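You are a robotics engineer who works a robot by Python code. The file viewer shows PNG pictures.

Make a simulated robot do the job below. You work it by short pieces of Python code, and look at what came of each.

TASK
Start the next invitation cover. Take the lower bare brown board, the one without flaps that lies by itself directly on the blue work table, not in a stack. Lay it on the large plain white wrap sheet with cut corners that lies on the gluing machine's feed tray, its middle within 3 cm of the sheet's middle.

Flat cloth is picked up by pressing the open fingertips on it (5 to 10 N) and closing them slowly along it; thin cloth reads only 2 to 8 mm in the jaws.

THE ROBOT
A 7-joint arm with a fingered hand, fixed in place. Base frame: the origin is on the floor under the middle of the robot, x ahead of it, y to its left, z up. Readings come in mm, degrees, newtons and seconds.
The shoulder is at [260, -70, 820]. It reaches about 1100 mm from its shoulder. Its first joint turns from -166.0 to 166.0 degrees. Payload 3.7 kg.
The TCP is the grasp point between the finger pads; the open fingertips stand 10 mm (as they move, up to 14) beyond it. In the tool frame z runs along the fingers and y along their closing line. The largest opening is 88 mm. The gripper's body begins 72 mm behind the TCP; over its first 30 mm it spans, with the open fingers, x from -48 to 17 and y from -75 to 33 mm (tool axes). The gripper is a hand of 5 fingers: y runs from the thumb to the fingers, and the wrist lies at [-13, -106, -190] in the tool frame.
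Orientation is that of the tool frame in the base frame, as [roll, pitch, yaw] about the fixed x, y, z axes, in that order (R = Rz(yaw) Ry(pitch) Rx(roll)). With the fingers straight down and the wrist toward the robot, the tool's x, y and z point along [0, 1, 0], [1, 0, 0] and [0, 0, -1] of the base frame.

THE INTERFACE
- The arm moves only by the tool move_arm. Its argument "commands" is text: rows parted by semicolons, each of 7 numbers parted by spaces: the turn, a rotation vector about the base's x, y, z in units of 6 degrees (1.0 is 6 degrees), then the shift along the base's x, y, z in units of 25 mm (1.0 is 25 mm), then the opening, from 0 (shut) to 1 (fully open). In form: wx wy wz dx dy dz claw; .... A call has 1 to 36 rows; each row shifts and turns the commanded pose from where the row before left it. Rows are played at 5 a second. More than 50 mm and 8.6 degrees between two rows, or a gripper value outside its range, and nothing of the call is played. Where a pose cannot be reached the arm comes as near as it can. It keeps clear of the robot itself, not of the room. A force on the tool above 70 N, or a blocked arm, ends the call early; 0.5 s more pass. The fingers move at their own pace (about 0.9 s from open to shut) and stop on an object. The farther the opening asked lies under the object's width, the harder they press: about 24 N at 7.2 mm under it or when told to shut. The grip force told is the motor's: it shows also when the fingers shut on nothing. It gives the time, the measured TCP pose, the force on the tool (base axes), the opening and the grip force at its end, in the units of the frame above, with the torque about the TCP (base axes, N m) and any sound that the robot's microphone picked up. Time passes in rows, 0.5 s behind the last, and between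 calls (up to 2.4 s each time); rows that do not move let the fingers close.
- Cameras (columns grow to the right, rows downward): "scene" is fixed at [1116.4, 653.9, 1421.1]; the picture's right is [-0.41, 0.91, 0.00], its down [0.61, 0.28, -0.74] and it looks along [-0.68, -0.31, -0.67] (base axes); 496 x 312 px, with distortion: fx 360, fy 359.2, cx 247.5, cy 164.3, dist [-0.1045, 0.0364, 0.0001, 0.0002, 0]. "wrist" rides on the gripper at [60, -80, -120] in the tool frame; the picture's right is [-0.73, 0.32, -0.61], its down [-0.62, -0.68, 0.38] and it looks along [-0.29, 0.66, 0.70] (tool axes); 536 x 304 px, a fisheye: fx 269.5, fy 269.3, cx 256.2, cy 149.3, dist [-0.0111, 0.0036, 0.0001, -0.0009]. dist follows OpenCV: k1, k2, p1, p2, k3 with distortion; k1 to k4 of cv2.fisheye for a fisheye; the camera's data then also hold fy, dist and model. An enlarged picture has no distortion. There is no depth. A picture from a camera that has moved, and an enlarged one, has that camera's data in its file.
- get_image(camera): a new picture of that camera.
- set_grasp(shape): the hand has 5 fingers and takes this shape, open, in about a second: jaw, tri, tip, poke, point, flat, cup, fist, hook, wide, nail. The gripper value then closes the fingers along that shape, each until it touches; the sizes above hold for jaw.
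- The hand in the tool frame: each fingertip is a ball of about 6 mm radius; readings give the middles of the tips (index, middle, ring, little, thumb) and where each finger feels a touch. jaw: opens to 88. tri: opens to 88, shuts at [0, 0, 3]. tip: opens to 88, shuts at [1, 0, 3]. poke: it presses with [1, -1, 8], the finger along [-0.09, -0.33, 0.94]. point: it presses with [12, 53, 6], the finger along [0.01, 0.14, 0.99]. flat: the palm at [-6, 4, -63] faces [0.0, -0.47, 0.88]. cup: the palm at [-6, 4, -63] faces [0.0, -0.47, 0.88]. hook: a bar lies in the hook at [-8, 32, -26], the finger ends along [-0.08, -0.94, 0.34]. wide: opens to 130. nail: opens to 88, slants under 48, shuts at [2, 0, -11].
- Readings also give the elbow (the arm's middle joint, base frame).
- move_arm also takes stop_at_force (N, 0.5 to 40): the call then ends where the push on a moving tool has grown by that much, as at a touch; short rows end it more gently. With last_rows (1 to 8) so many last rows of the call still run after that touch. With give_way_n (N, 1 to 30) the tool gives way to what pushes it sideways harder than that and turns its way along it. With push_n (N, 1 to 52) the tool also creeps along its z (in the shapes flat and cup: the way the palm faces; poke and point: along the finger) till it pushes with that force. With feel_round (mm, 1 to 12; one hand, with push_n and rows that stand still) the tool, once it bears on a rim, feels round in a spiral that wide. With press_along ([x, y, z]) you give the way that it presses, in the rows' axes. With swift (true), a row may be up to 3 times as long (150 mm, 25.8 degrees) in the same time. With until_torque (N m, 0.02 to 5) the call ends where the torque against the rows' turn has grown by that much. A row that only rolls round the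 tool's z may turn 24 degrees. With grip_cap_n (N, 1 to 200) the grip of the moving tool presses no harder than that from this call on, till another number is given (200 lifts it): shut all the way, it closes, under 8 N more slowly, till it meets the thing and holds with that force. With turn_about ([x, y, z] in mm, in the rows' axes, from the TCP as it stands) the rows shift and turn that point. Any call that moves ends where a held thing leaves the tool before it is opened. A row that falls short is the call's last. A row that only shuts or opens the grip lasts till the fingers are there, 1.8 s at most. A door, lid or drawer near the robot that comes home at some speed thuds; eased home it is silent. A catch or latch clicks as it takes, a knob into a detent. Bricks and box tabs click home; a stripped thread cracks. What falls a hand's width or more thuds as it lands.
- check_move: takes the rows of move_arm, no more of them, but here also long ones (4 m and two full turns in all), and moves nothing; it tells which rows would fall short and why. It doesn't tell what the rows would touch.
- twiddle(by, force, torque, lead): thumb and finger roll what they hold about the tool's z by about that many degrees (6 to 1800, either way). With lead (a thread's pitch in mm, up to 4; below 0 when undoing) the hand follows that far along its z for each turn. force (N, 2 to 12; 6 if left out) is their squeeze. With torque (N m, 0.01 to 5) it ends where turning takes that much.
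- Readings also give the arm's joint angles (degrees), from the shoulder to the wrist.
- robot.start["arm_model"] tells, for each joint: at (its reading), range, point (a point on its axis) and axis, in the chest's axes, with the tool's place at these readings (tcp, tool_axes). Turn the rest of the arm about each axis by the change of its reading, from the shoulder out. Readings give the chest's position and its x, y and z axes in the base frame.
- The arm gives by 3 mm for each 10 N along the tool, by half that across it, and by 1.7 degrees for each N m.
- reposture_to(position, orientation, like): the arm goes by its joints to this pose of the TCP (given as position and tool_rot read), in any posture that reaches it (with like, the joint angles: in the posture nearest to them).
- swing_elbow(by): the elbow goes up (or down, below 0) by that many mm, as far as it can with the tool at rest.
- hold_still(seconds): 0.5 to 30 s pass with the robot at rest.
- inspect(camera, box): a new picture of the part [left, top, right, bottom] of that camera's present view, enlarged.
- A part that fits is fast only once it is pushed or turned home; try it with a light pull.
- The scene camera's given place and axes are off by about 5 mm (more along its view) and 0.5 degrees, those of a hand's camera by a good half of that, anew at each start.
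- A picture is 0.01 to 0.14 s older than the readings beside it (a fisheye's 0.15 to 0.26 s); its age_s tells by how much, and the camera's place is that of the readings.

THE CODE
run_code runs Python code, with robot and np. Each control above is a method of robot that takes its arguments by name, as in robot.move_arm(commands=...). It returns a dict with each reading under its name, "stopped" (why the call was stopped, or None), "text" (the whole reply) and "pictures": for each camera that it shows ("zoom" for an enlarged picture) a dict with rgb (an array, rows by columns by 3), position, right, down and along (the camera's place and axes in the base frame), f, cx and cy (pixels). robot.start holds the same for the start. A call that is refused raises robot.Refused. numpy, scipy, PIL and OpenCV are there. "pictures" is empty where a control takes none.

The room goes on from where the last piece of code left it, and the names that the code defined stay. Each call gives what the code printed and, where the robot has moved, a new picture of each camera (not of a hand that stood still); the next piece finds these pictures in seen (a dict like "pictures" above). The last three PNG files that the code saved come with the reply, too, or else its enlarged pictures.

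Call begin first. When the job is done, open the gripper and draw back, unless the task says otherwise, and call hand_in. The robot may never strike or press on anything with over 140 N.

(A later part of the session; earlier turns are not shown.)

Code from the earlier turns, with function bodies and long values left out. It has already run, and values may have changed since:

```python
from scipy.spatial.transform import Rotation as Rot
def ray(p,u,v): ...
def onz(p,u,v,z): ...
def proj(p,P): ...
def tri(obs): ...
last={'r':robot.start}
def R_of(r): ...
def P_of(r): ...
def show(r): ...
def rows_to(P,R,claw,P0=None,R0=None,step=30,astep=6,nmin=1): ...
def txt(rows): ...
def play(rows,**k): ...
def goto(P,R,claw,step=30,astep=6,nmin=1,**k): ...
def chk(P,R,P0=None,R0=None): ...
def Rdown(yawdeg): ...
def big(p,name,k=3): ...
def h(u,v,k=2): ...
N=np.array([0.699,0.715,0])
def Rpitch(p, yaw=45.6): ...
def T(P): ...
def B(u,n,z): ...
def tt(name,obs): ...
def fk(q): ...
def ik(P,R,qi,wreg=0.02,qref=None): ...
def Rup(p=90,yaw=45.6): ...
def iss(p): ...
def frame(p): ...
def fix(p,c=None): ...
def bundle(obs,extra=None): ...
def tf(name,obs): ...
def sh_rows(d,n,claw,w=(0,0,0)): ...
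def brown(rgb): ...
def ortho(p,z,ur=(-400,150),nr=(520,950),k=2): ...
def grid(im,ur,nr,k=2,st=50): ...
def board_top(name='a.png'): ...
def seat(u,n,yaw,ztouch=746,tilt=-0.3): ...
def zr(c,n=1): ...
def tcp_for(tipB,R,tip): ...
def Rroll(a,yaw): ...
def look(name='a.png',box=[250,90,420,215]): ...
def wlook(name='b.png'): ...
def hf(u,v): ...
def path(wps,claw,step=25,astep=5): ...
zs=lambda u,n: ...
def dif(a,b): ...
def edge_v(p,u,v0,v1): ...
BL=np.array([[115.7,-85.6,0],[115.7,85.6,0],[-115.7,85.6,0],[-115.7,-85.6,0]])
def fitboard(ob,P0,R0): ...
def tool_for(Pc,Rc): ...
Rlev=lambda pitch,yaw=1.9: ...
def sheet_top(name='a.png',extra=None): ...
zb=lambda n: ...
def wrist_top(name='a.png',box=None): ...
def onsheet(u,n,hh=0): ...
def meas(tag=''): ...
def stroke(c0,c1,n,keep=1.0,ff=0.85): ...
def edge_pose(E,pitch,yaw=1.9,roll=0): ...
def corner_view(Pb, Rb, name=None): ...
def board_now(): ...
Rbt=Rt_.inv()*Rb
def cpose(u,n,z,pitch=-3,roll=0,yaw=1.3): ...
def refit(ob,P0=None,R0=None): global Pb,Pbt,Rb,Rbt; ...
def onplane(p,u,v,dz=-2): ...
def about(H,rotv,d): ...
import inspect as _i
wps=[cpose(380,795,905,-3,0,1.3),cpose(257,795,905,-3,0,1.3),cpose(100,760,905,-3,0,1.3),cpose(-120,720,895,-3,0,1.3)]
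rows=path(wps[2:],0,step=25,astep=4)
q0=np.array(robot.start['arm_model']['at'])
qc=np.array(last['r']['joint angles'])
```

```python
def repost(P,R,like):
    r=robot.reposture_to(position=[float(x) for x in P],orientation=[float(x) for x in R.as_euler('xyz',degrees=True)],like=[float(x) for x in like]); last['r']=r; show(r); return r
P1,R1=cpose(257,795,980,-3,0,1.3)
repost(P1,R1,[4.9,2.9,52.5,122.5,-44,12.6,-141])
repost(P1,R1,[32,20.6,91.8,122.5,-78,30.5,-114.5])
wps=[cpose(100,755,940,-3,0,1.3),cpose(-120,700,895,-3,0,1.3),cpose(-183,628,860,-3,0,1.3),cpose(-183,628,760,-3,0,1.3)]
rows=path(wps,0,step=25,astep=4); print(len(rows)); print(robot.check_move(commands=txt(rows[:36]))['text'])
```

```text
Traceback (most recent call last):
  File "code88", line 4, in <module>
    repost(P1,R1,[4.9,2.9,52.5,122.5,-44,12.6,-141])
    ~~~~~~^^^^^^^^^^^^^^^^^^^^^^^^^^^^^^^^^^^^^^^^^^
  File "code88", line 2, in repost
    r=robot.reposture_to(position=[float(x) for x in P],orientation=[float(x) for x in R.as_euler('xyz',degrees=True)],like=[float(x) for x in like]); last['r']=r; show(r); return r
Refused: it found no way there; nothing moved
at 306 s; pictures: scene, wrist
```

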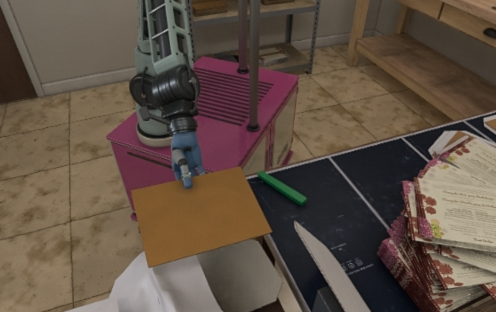

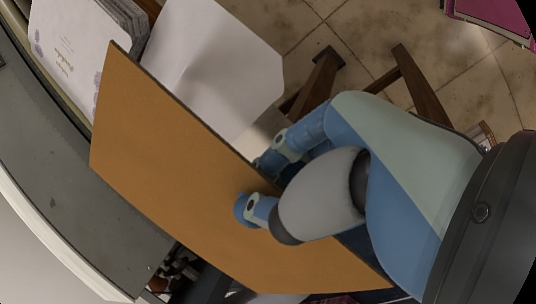

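```python
P1,R1=cpose(280,800,980,-3,0,1.3)
play(path([(P1,R1)],0,step=20))
qc=np.array(last['r']['joint angles'])
for qi in [[32,20.6,91.8,122.5,-78,30.5,-114.5],[40,18,95,122,-85,20,-100],[14,14,40,122,-118,4,-93]]:
    q,e=ik(P1,R1,np.array(qi,float))
    pts_=[fk(qc+(q-qc)*s) for s in np.linspace(0,1,11)]
    PP=np.array([T(p[0]) for p in pts_]); ang=max(np.degrees((Rot.from_matrix(p[1])*R1.inv()).magnitude()) for p in pts_)
    print(np.round(q,1),round(e,2),'min',PP.min(0).round(),'max',PP.max(0).round(),'ang',round(ang))
wps=[cpose(100,755,940,-3,0,1.3),cpose(-120,700,895,-3,0,1.3),cpose(-183,628,860,-3,0,1.3),cpose(-183,628,760,-3,0,1.3)]
rows=path(wps,0,step=25,astep=4); print(len(rows)); print(robot.check_move(commands=txt(rows[:36]))['text'])
```

```text
t 307.7 pos [718.2, 326.4, 981.1] rot [-96.6, -6.7, -45.6] F [-0.5, -0.3, -1.1] T [-0.04, 0.01, -0.02] w 2.2 g 23.9 stop None 
  q [-123.2, 11.1, -87.8, 120.0, -141.3, -15.2, -40.5] elbow [243.8, 28.4, 1278.6]
[  35.7   23.7   95.3  120.   -74.7   33.1 -121.1] 0.0 min [255. 734. 845.] max [286. 796. 982.] ang 6
[  35.7   23.8   95.3  120.   -74.8   33.2 -121.1] 0.01 min [255. 734. 845.] max [286. 796. 982.] ang 6
[  35.9   22.7   94.8  120.   -73.8   32.  -121.7] 0.02 min [257. 734. 851.] max [286. 795. 982.] ang 6
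27
would fall short: row 12, 13, 14, 15, 16, 17, 18, 19, 20, 21, 22, 23, 27 (row 12: the arm would meet the robot's body; short by 23.0 mm and 0.0 degrees; another posture of the arm reaches the last pose)
fingertips at the last pose, as now bent (base frame): [[273.0, 522.0, 757.0], [263.0, 533.0, 755.0], [252.0, 541.0, 754.0], [235.0, 543.0, 755.0], [269.0, 526.0, 765.0]]
at 308 s; pictures: scene, wrist
```

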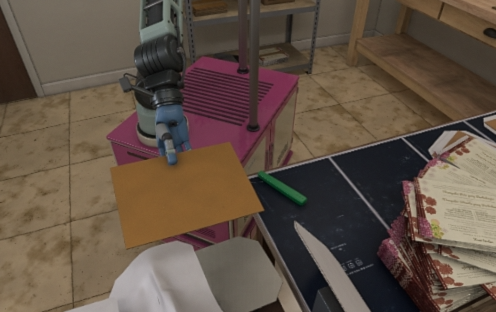

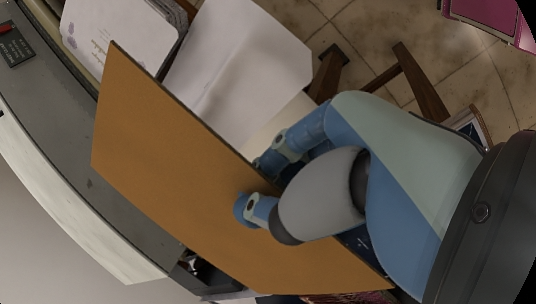

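```python
P1,R1=cpose(330,790,1030,-3,0,1.3)
play(path([(P1,R1)],0,step=20))
qc=np.array(last['r']['joint angles'])
c=[]
for qi in [[32,20.6,91.8,122.5,-78,30.5,-114.5],[5,3,52,122,-44,12,-141],[-40,-5,0,122,-60,20,-120],[-100,-10,-60,122,-60,20,-120],[-120,-15,-70,122,-70,25,-120],[-120,-5,-80,122,-160,-25,-20]]:
    q,e=ik(P1,R1,np.array(qi,float))
    pts_=[fk(qc+(q-qc)*s) for s in np.linspace(0,1,11)]
    PP=np.array([T(p[0]) for p in pts_]); ang=max(np.degrees((Rot.from_matrix(p[1])*R1.inv()).magnitude()) for p in pts_)
    print(np.round(q,1),round(e,2),'min',PP.min(0).round(),'max',PP.max(0).round(),'ang',round(ang),'elbow',fk(q)[2][3].round()); c.append(q)
```

```text
t 309.1 pos [747.6, 283.1, 1033.0] rot [-96.5, -6.6, -45.6] F [-0.5, -0.9, 0.6] T [-0.03, 0.04, -0.03] w 2.2 g 24.0 stop None 
  q [-130.7, 11.2, -103.3, 115.6, -139.9, -24.2, -46.0] elbow [236.9, 18.7, 1277.8]
[  44.3   31.3  105.4  115.8  -69.8   41.1 -133.3] 0.01 min [287. 725. 827.] max [ 337.  825. 1034.] ang 11 elbow [ 455. -203. 1224.]
[-116.8   -7.8  -74.7  115.8  -24.3   20.6 -169. ] 0.1 min [ 329.  725. 1031.] max [ 361.  763. 1079.] ang 18 elbow [ 320.  -99. 1283.]
[-126.4  -15.9  -77.9  115.8  -46.6   26.1 -150. ] 0.03 min [ 327.  725. 1031.] max [ 352.  764. 1079.] ang 17 elbow [ 364. -142. 1270.]
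[-129.7  -20.7  -77.4  115.8  -55.7   30.3 -142.8] 0.01 min [ 326.  725. 1031.] max [ 349.  765. 1078.] ang 18 elbow [ 392. -164. 1259.]
[-132.5  -25.4  -76.3  115.8  -62.8   34.9 -137.7] 0.01 min [ 325.  725. 1031.] max [ 347.  767. 1079.] ang 18 elbow [ 420. -183. 1245.]
[-137.     7.1 -106.2  115.8 -151.9  -21.2  -35.7] 0.02 min [ 336.  724. 1031.] max [ 337.  725. 1034.] ang 0 elbow [ 254.   -9. 1284.]
at 309 s; pictures: scene, wrist
```

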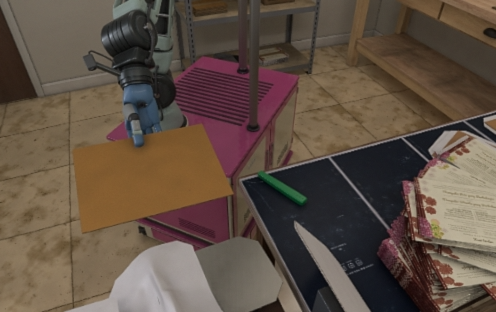

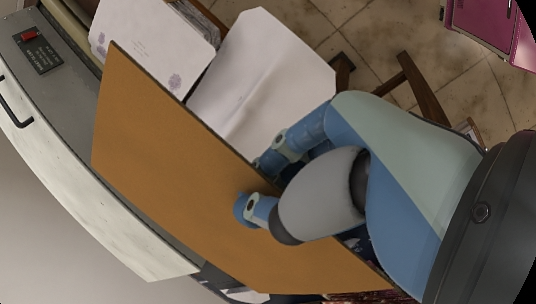

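```python
ok=False
for like in [[44,31,105,116,-70,41,-133],[35,15,92,116,-55,27,-140],[20,5,75,116,-35,20,-160],[-129.7,-20.7,-77.4,115.8,-55.7,30.3,-142.8]]:
    try:
        repost(P1,R1,like); ok=True; print('ok',like); break
    except robot.Refused as e: print(like,e)
rows=path(wps,0,step=25,astep=4); print(len(rows)); print(robot.check_move(commands=txt(rows[:36]))['text'])
```

```text
[44, 31, 105, 116, -70, 41, -133] it found no way there; nothing moved
[35, 15, 92, 116, -55, 27, -140] it found no way there; nothing moved
[20, 5, 75, 116, -35, 20, -160] it found no way there; nothing moved
[-129.7, -20.7, -77.4, 115.8, -55.7, 30.3, -142.8] it found no way there; nothing moved
30
would fall short: row 15, 16, 17, 18, 19, 20, 21, 22, 23, 24, 25, 26, 30 (row 15: the arm would meet the robot's body; short by 23.0 mm and 0.0 degrees; another posture of the arm reaches the last pose)
fingertips at the last pose, as now bent (base frame): [[273.0, 523.0, 756.0], [263.0, 534.0, 754.0], [252.0, 542.0, 753.0], [236.0, 544.0, 754.0], [269.0, 526.0, 764.0]]
at 309 s; pictures: scene, wrist
```

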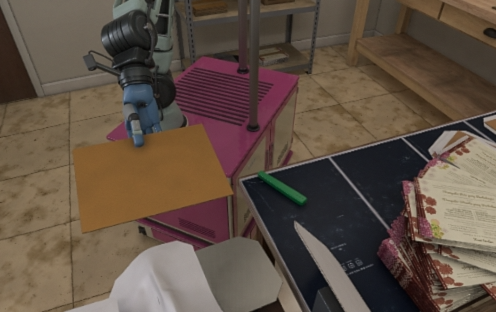

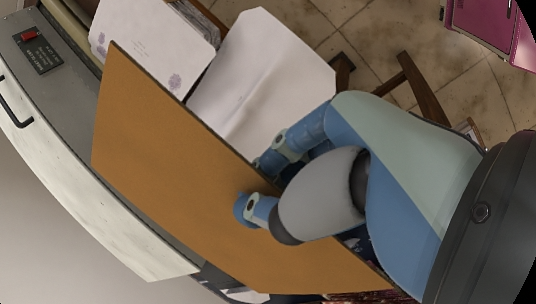

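```python
for w in [cpose(280,800,980,-3,0,1.3),cpose(257,795,905,-3,0,1.3),cpose(320,795,905,-3,0,1.3),cpose(380,795,905,-3,0,1.3),cpose(470,797,900,-3,-10,1.3)]:
    play(path([w],0,step=20,astep=3))
```

```text
t 310.4 pos [719.8, 324.1, 981.2] rot [-96.7, -7.0, -45.7] F [-0.7, -0.4, -0.7] T [-0.03, 0.03, 0.01] w 2.2 g 23.8 stop None 
  q [-122.7, 12.9, -88.5, 119.9, -136.5, -16.4, -44.9] elbow [239.5, 41.9, 1274.6]
t 311.7 pos [697.4, 338.5, 905.3] rot [-96.1, -6.9, -46.0] F [-0.7, 0.8, -0.7] T [-0.05, 0.02, -0.02] w 2.2 g 24.2 stop None 
  q [-92.4, 8.7, -49.7, 126.9, -123.8, -0.7, -57.1] elbow [289.0, 29.6, 1277.9]
t 312.8 pos [744.6, 293.6, 907.0] rot [-96.8, -6.8, -45.6] F [-0.4, 0.5, -0.1] T [-0.02, 0.04, 0.01] w 2.2 g 23.8 stop None 
  q [-57.5, 6.6, -21.3, 125.8, -117.8, -3.1, -70.8] elbow [322.0, 2.3, 1279.8]
t 313.8 pos [787.5, 252.6, 906.1] rot [-96.5, -6.8, -45.7] F [0.0, -0.2, 0.0] T [0.0, 0.04, 0.01] w 2.2 g 24.2 stop None 
  q [-36.5, 7.6, -7.2, 124.3, -102.0, -7.0, -92.5] elbow [347.1, -13.9, 1281.2]
t 315.2 pos [851.1, 188.8, 902.9] rot [-96.0, -16.9, -45.8] F [0.4, 0.0, -0.5] T [0.01, 0.02, -0.02] w 2.3 g 23.7 stop None 
  q [-31.5, 11.1, -11.0, 121.8, -75.8, -8.1, -131.0] elbow [375.5, -6.4, 1269.6]
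at 315 s; pictures: scene, wrist
```

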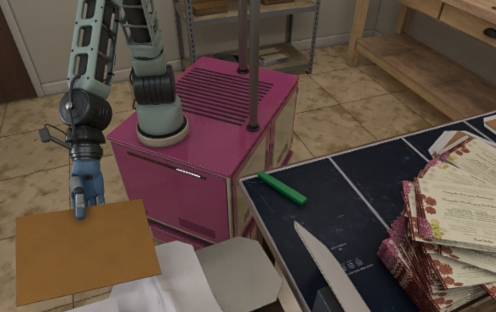

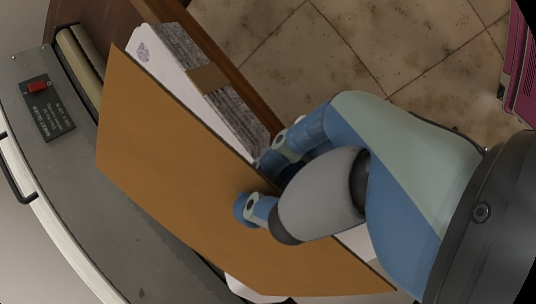

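```python
qc=np.array(last['r']['joint angles'])
for yaw in [-20,-10,10,20]:
    P,R=cpose(470,797,930,-3,0,yaw); q,e=ik(P,R,qc); print(yaw,q.round(1),round(e,2),fk(q)[2][3].round())
for like in [[14,14,40.4,121.8,-118.5,3.7,-93.2],[25,20,55,122,-90,15,-110],[35,30,70,122,-90,25,-110]]:
    P,R=cpose(470,797,930,-3,0,1.3); q,e=ik(P,R,np.array(like)); print(q.round(1),round(e,2),fk(q)[2][3].round())
    pts_=[fk(qc+(q-qc)*s) for s in np.linspace(0,1,11)]
    PP=np.array([T(p[0]) for p in pts_]); print('  min',PP.min(0).round(),'max',PP.max(0).round())
```

```text
-20 [ -33.6    8.8   -3.6  118.7  -55.1   11.4 -125.1] 0.01 [ 356.  -10. 1274.]
-10 [   4.3    9.8   32.5  119.1  -39.     7.1 -153.7] 0.06 [ 376.  -56. 1273.]
10 [ -32.7   11.9  -19.5  115.3 -110.1  -28.2  -97.8] 0.02 [ 381.   -9. 1268.]
20 [ -28.2   14.9  -19.2  111.2 -111.4  -39.3 -105.2] 0.01 [ 407.   -7. 1260.]
[   4.3   10.5   26.3  117.7 -132.3  -11.5  -71.1] 0.02 [ 383.  -60. 1271.]
  min [472. 731. 904.] max [476. 735. 931.]
[  44.5   32.2   83.3  117.7  -73.2   22.  -142. ] 0.02 [ 470. -217. 1211.]
  min [459. 731. 827.] max [476. 750. 931.]
[  45.2   37.2   87.4  117.7  -78.8   27.4 -138.9] 0.01 [ 490. -241. 1190.]
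  min [449. 731. 806.] max [476. 752. 931.]
at 315 s; pictures: none, as the robot has not moved
```

```python
play(path([cpose(470,797,920,-3,0,-20)],0,step=15,astep=3))
r=robot.swing_elbow(by=40); last['r']=r; show(r)
```

```text
t 317.3 pos [837.7, 208.9, 920.7] rot [-96.6, -7.1, -67.0] F [-0.6, -0.6, -0.6] T [-0.02, 0.03, 0.02] w 2.3 g 23.9 stop None 
  q [-27.7, 9.6, 3.2, 119.2, -64.8, 12.1, -115.7] elbow [365.7, -11.9, 1271.8]
t 317.7 pos [837.9, 208.5, 920.6] rot [-96.6, -7.1, -67.0] F [0.3, 1.0, -1.0] T [-0.01, 0.04, -0.01] w 2.3 g 23.9 stop None 
  q [-27.7, 9.6, 3.1, 119.2, -64.9, 12.1, -115.7] elbow [365.7, -11.9, 1271.8]
at 318 s; pictures: scene, wrist
```

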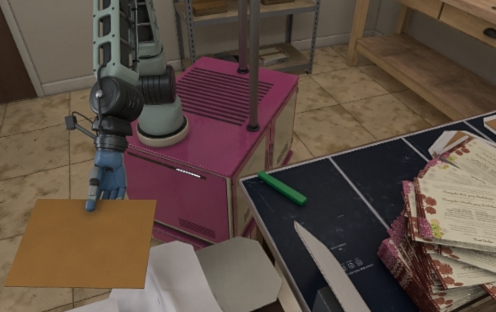

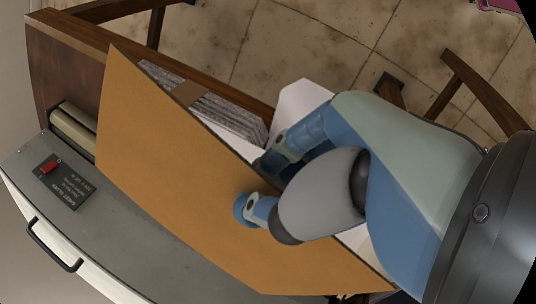

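```python
r=robot.swing_elbow(by=-15); last['r']=r; show(r)
```

```text
t 319.7 pos [837.9, 208.4, 920.6] rot [-96.6, -7.1, -67.2] F [-0.9, -0.5, -0.6] T [-0.03, 0.02, 0.01] w 2.4 g 24.6 stop None 
  q [18.8, 15.8, 56.8, 119.2, -81.9, 24.4, -104.2] elbow [414.1, -83.2, 1263.0]
at 320 s; pictures: scene, wrist
```

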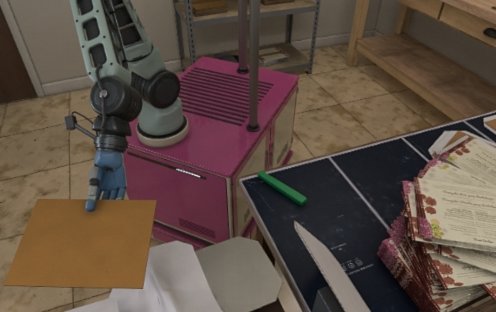

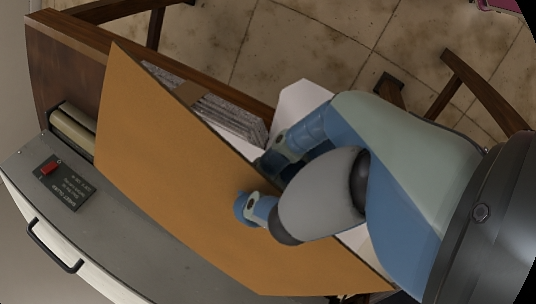

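```python
r=robot.swing_elbow(by=-50); last['r']=r; show(r)
wps=[cpose(257,795,920,-3,0,-8),cpose(100,755,910,-3,0,1.3),cpose(-120,700,895,-3,0,1.3),cpose(-183,628,860,-3,0,1.3),cpose(-183,628,760,-3,0,1.3)]
rows=path(wps,0,step=28,astep=4); print(len(rows)); print(robot.check_move(commands=txt(rows[:36]))['text'])
```

```text
t 321.1 pos [836.5, 209.6, 921.5] rot [-96.6, -7.1, -66.9] F [0.2, 0.1, -1.2] T [-0.04, 0.03, -0.03] w 2.4 g 23.9 stop None 
  q [33.3, 31.7, 82.3, 119.2, -92.3, 43.0, -102.6] elbow [490.9, -172.2, 1214.5]
31
every row is in reach
fingertips at the last pose, as now bent (base frame): [[273.0, 523.0, 754.0], [263.0, 533.0, 753.0], [254.0, 542.0, 752.0], [235.0, 544.0, 753.0], [270.0, 527.0, 763.0]]
at 321 s; pictures: scene, wrist
```

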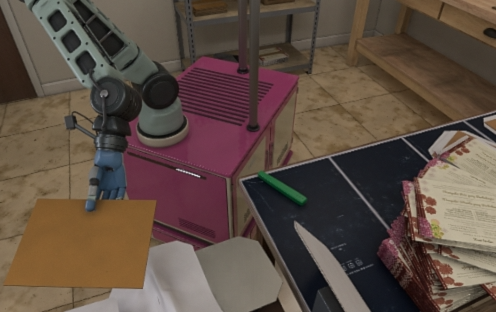

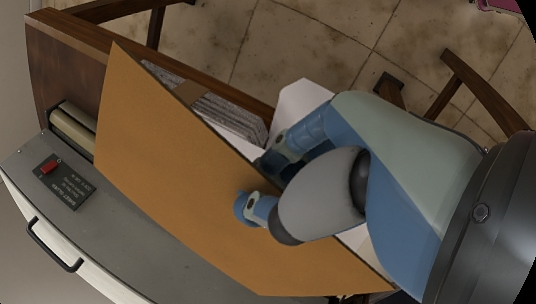

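```python
rows=path(wps[:3]+[cpose(-183,628,830,-3,0,1.3)],0,step=18,astep=3); r=play(rows,stop_at_force=None) if False else play(rows)
Z=look('a.png',[250,70,440,230]); W=wlook()
print(BL)
```

```text
t 330.1 pos [267.3, 527.3, 831.6] rot [-96.5, -6.7, -45.6] F [-0.3, 0.7, -1.5] T [-0.01, 0.0, 0.01] w 1.8 g 24.1 stop None 
  q [-55.6, 38.9, 66.5, 117.7, -90.2, 78.1, -60.9] elbow [401.8, 202.5, 1171.8]
[[ 115.7  -85.6    0. ]
 [ 115.7   85.6    0. ]
 [-115.7   85.6    0. ]
 [-115.7  -85.6    0. ]]
at 330 s; pictures: scene, wrist, a.png, b.png
```

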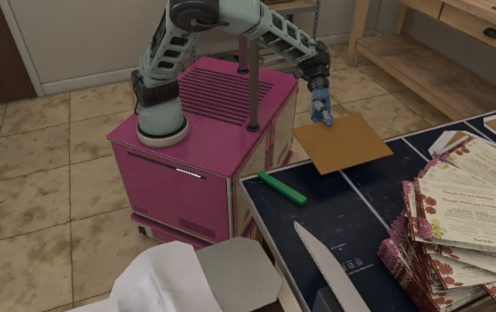

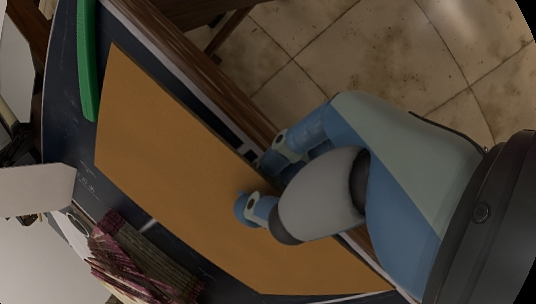

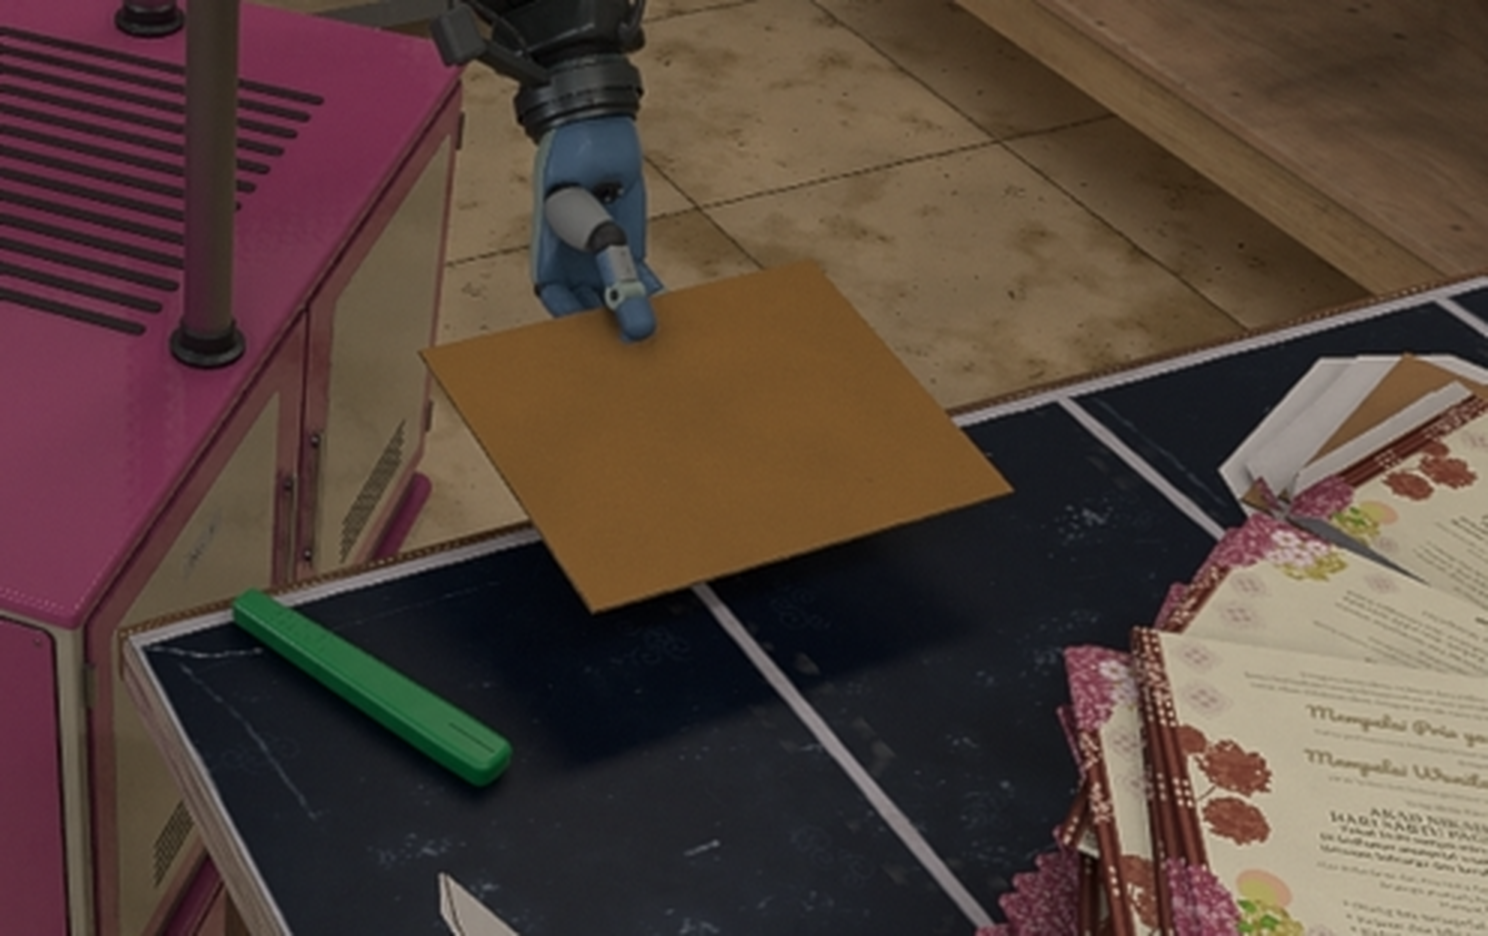

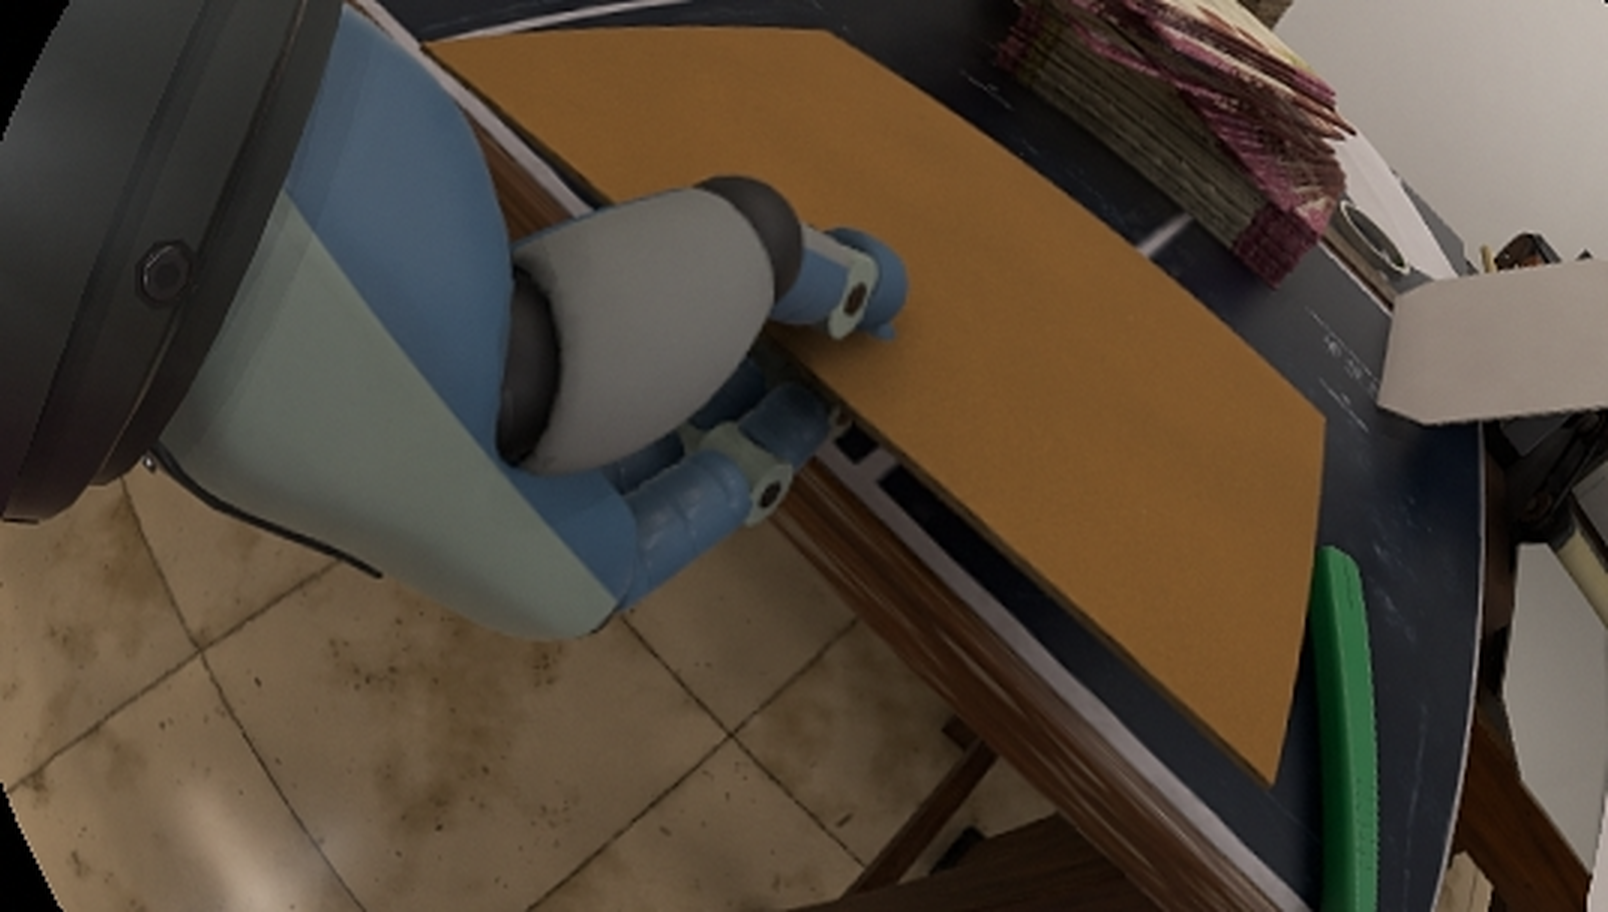

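```python
ob=[(Z,0,*h(420,352,3)),(Z,1,*h(593,612,3)),(Z,2,*h(1013,490,3)),(Z,3,*h(815,258,3)),(W,0,*hf(1272,787)),(W,1,*hf(1325,420)),(W,2,*hf(828,30)),(W,3,*hf(424,45))]
refit(ob); print(Rbt.as_euler('xyz',degrees=True)); print(T(P_of(last['r'])))
print(T(cpose(-183,628,753,0,0,0)[0]))
```

```text
centre [-181.   629.4  822. ] tilt(about u,about n,yaw) [-9.2 -1.3  1.2] res 0.42
[array([-63.9, 547.4, 838.4]), array([-66.9, 716.4, 811. ]), array([-298.1,  711.4,  805.7]), array([-295.1,  542.5,  833.1])]
in tool [-6.   1.4 66.1]
[87.3 -3.1  5.1]
[-177.5  563.9  831.6]
[-180.6  561.6  751.9]
at 330 s; pictures: none, as the robot has not moved
```

```python
play(path([cpose(-183,630,775,-2,0,0)],0,step=10,astep=2))
P1,R1=cpose(-183,630,754.5,-1,0,0); print(T(P1))
r=play(path([(P1,R1)],0,step=3,astep=1),stop_at_force=3)
Z=look('a.png',[250,70,440,230]); W=wlook()
```

```text
t 331.9 pos [265.1, 529.2, 776.0] rot [-89.7, -4.9, -47.1] F [-0.1, -0.3, -0.8] T [-0.03, 0.03, 0.0] w 1.8 g 24.2 stop None 
  q [-62.0, 44.3, 59.2, 120.5, -100.9, 82.1, -48.3] elbow [388.3, 247.9, 1137.6]
[-180.6  563.6  754.5]
t 333.9 pos [264.6, 528.3, 752.7] rot [-88.1, -5.1, -47.9] F [-0.2, 0.2, -0.9] T [-0.04, 0.0, -0.02] w 1.8 g 23.6 stop None 
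  q [-63.8, 47.0, 57.1, 120.8, -103.7, 84.4, -45.4] elbow [384.7, 264.2, 1124.3]
at 334 s; pictures: scene, wrist, a.png, b.png
```

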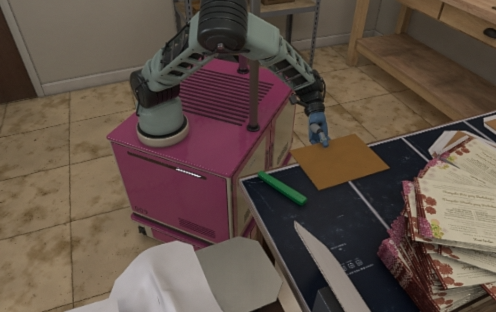

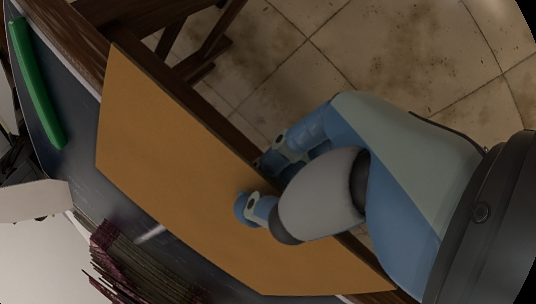

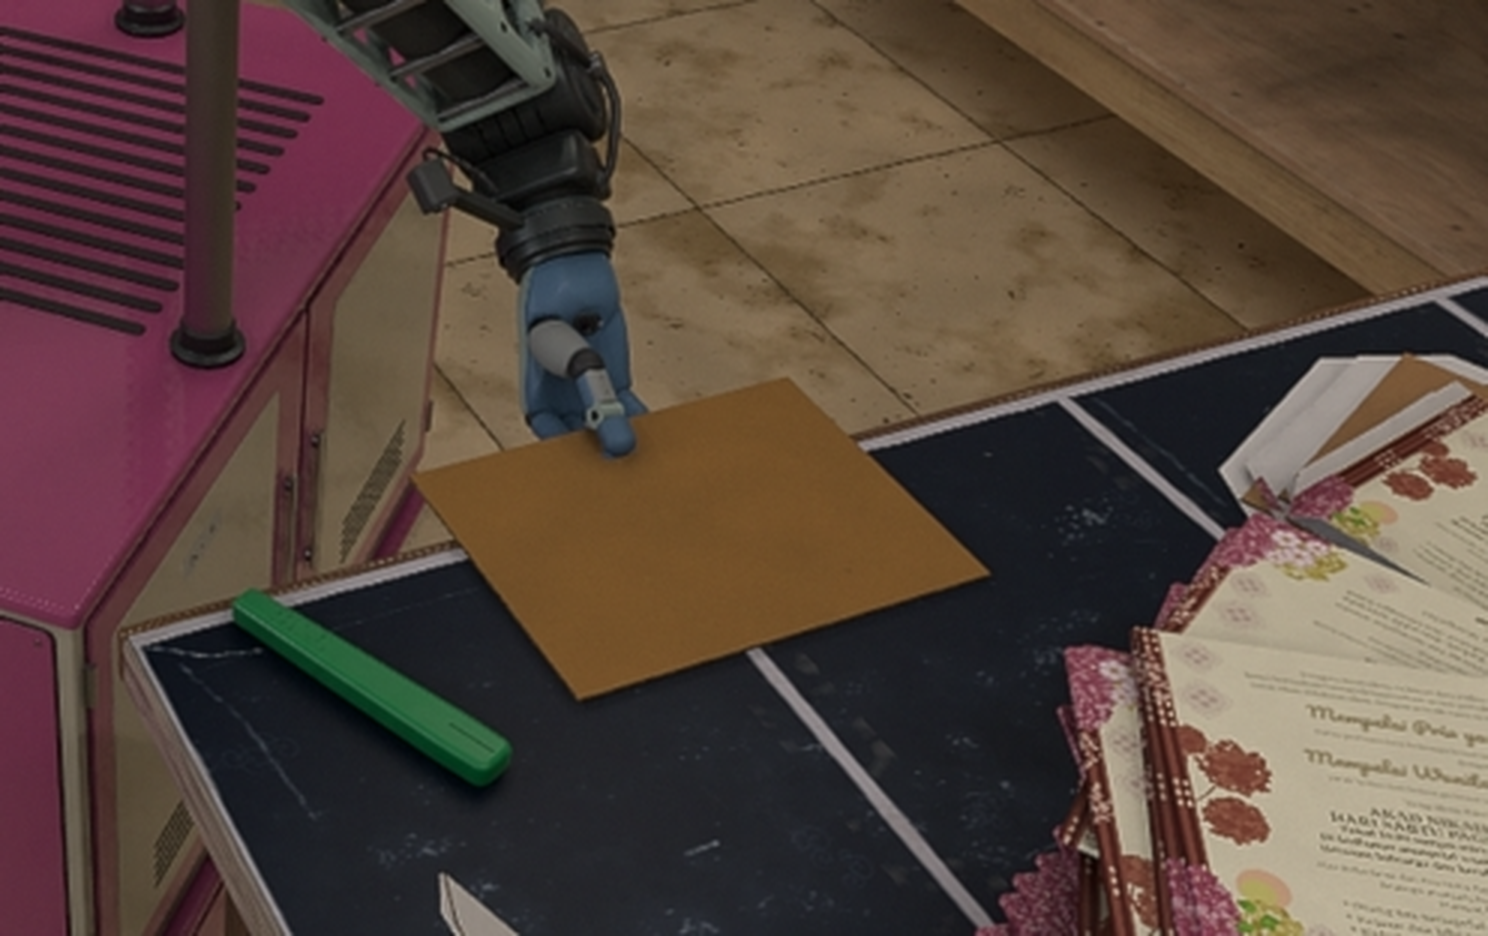

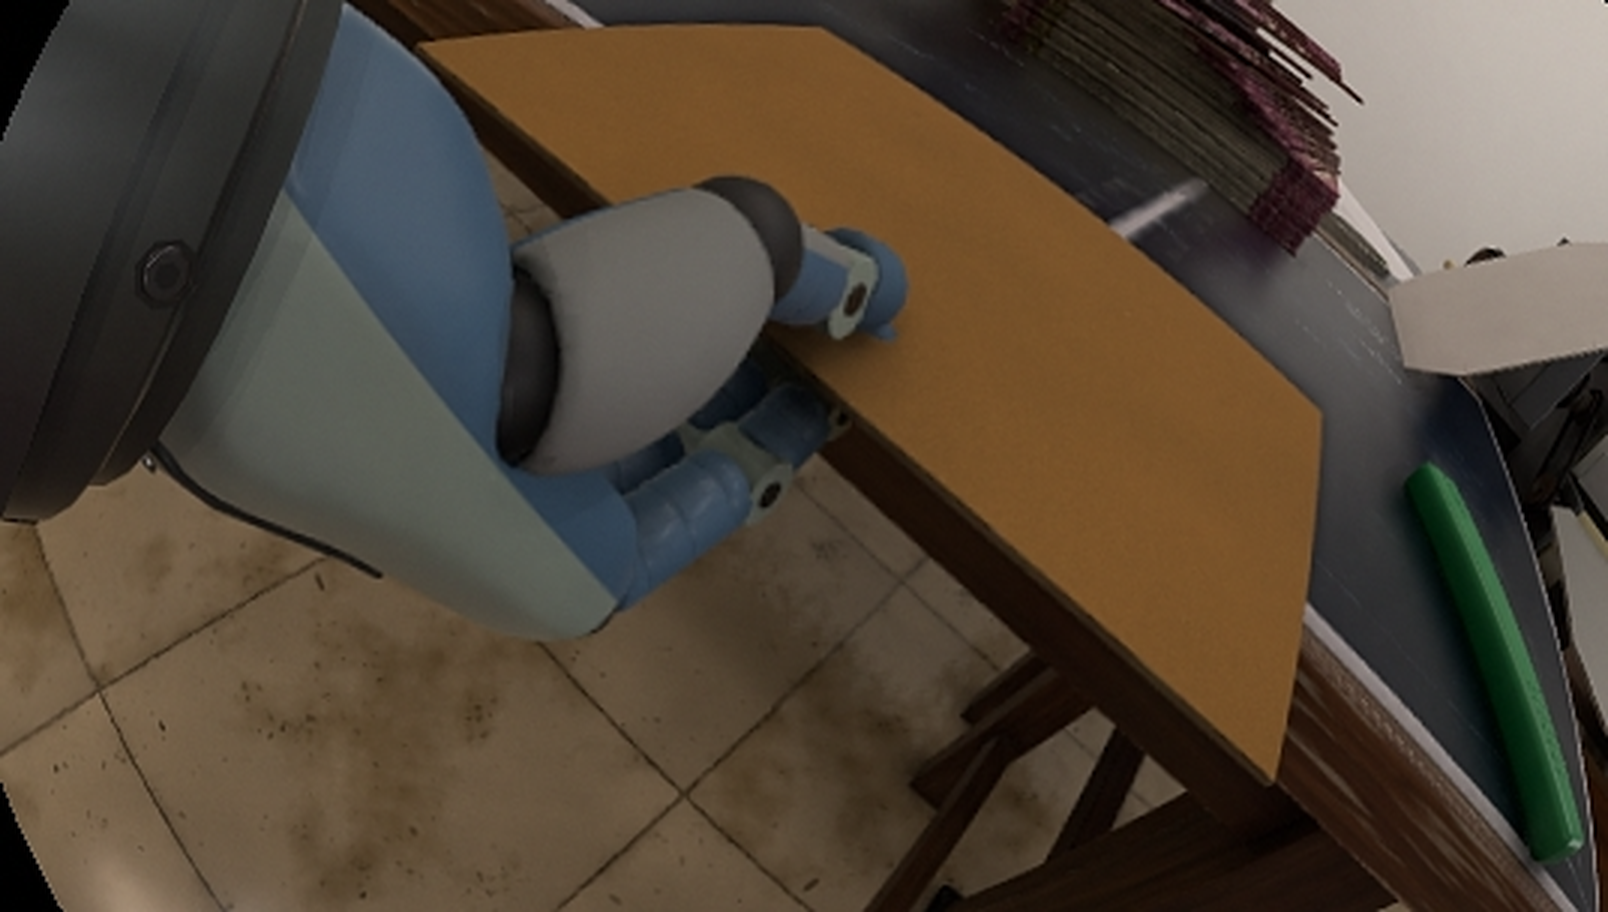

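```python
rows=[]
for c in [0.04,0.08,0.13,0.2,0.3,0.45,0.6]: rows+=zr(c,1)
play(rows)
Z=look('a.png',[250,70,440,230])
rows=sh_rows(-N*45,5,0.6); print(robot.check_move(commands=txt(rows))['text']); play(rows)
board_top()
```

```text
t 337.5 pos [264.7, 528.3, 753.0] rot [-88.0, -5.2, -48.1] F [0.0, -0.3, 0.2] T [0.0, 0.02, -0.01] w 51.6 g 0.1 stop None 
  q [-63.8, 46.9, 57.1, 120.8, -103.7, 84.4, -45.3] elbow [384.7, 264.2, 1124.3]
every row is in reach
fingertips at the last pose, as now bent (base frame): [[242.0, 493.0, 722.0], [233.0, 504.0, 721.0], [221.0, 512.0, 718.0], [205.0, 515.0, 716.0], [233.0, 499.0, 786.0]]
t 338.9 pos [234.3, 496.4, 754.0] rot [-88.0, -5.1, -48.0] F [0.4, 0.5, -0.1] T [0.02, 0.01, 0.01] w 51.7 g 0.1 stop None 
  q [-67.0, 46.0, 58.2, 123.9, -100.6, 86.9, -41.3] elbow [364.5, 264.9, 1127.6]
rect [-185.   626.8] [229.1 168.9] 0.7 [[-300.62677001953125, 709.8948364257812], [-298.5667724609375, 540.9749145507812], [-69.4483642578125, 543.7689819335938], [-71.50836181640625, 712.6889038085938]]
at 339 s; pictures: scene, wrist, a.png
```

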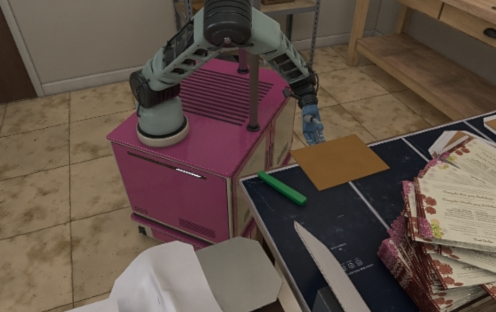

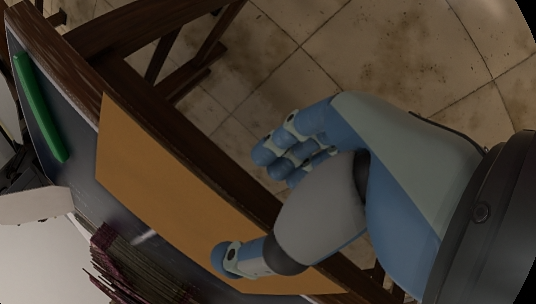

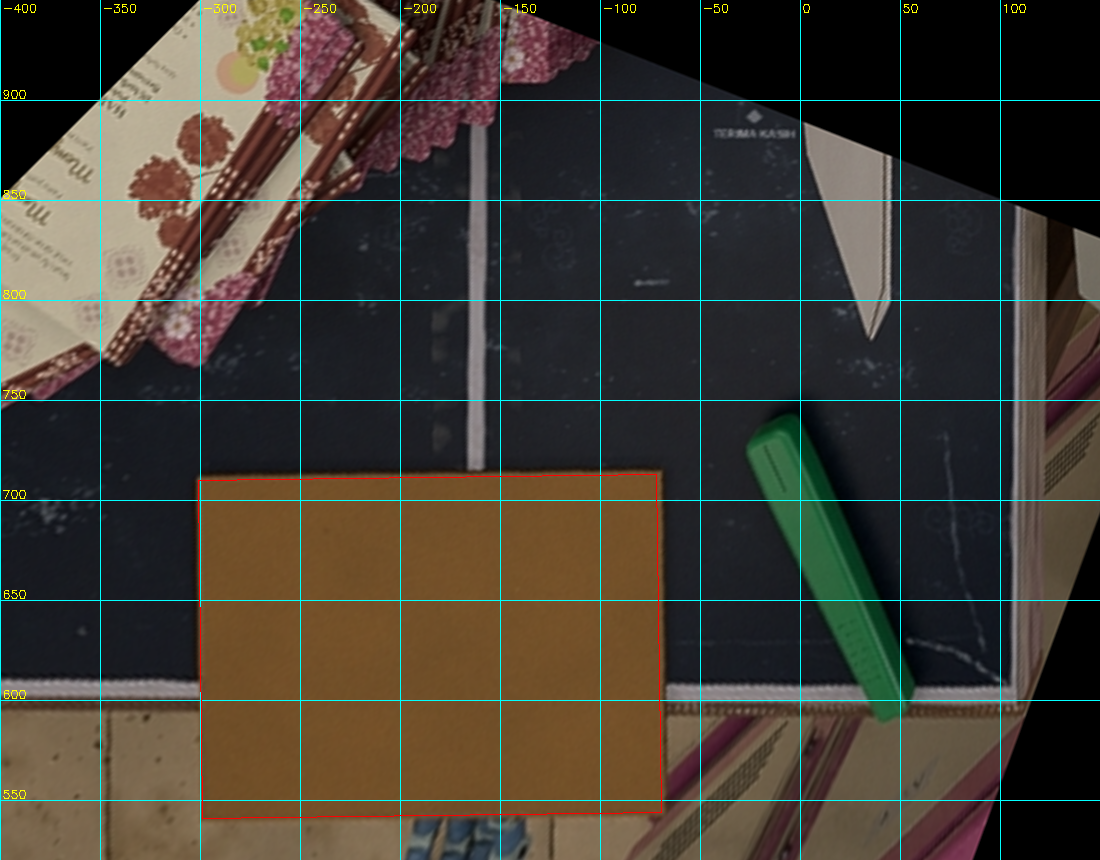

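```python
R1=R_of(last['r']); p=T(P_of(last['r'])); print(p)
wps=[(B(p[0],p[1]-12,p[2]),R1),(B(p[0],p[1]-12,860),R1),(B(-120,620,900),Rup(90)),(B(100,690,920),Rup(85)),(B(300,700,920),Rup(75))]
rows=path(wps,0.6,step=30,astep=5); print(len(rows)); print(robot.check_move(commands=txt(rows[:36]))['text'])
```

```text
[-179.5  518.7  754. ]
25
every row is in reach
fingertips at the last pose, as now bent (base frame): [[703.0, 284.0, 888.0], [693.0, 293.0, 888.0], [681.0, 301.0, 887.0], [664.0, 303.0, 888.0], [711.0, 298.0, 951.0]]
at 339 s; pictures: scene, wrist
```

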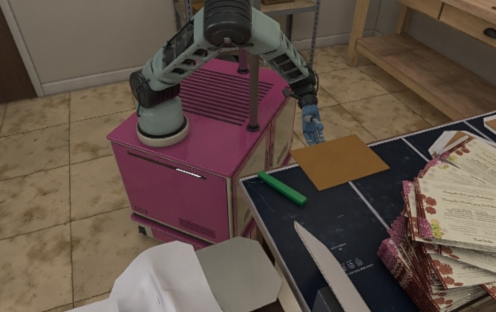

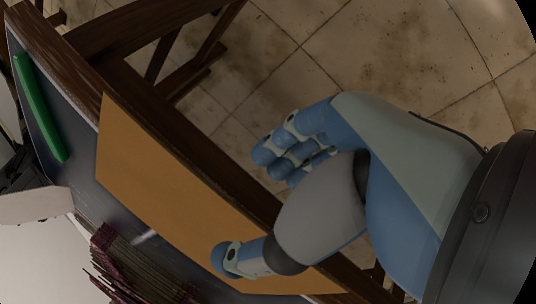

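```python
play(rows); Z1=look('a.png',[80,205,300,312]); W1=wlook()
```

```text
t 344.4 pos [703.4, 290.6, 918.9] rot [-105.0, 0.1, -44.1] F [-0.1, -0.2, 0.7] T [-0.01, -0.01, 0.02] w 51.8 g 0.0 stop None 
  q [35.7, 40.2, 100.9, 124.7, -76.1, 44.6, -121.5] elbow [523.1, -206.8, 1178.3]
at 344 s; pictures: scene, wrist, a.png, b.png
```

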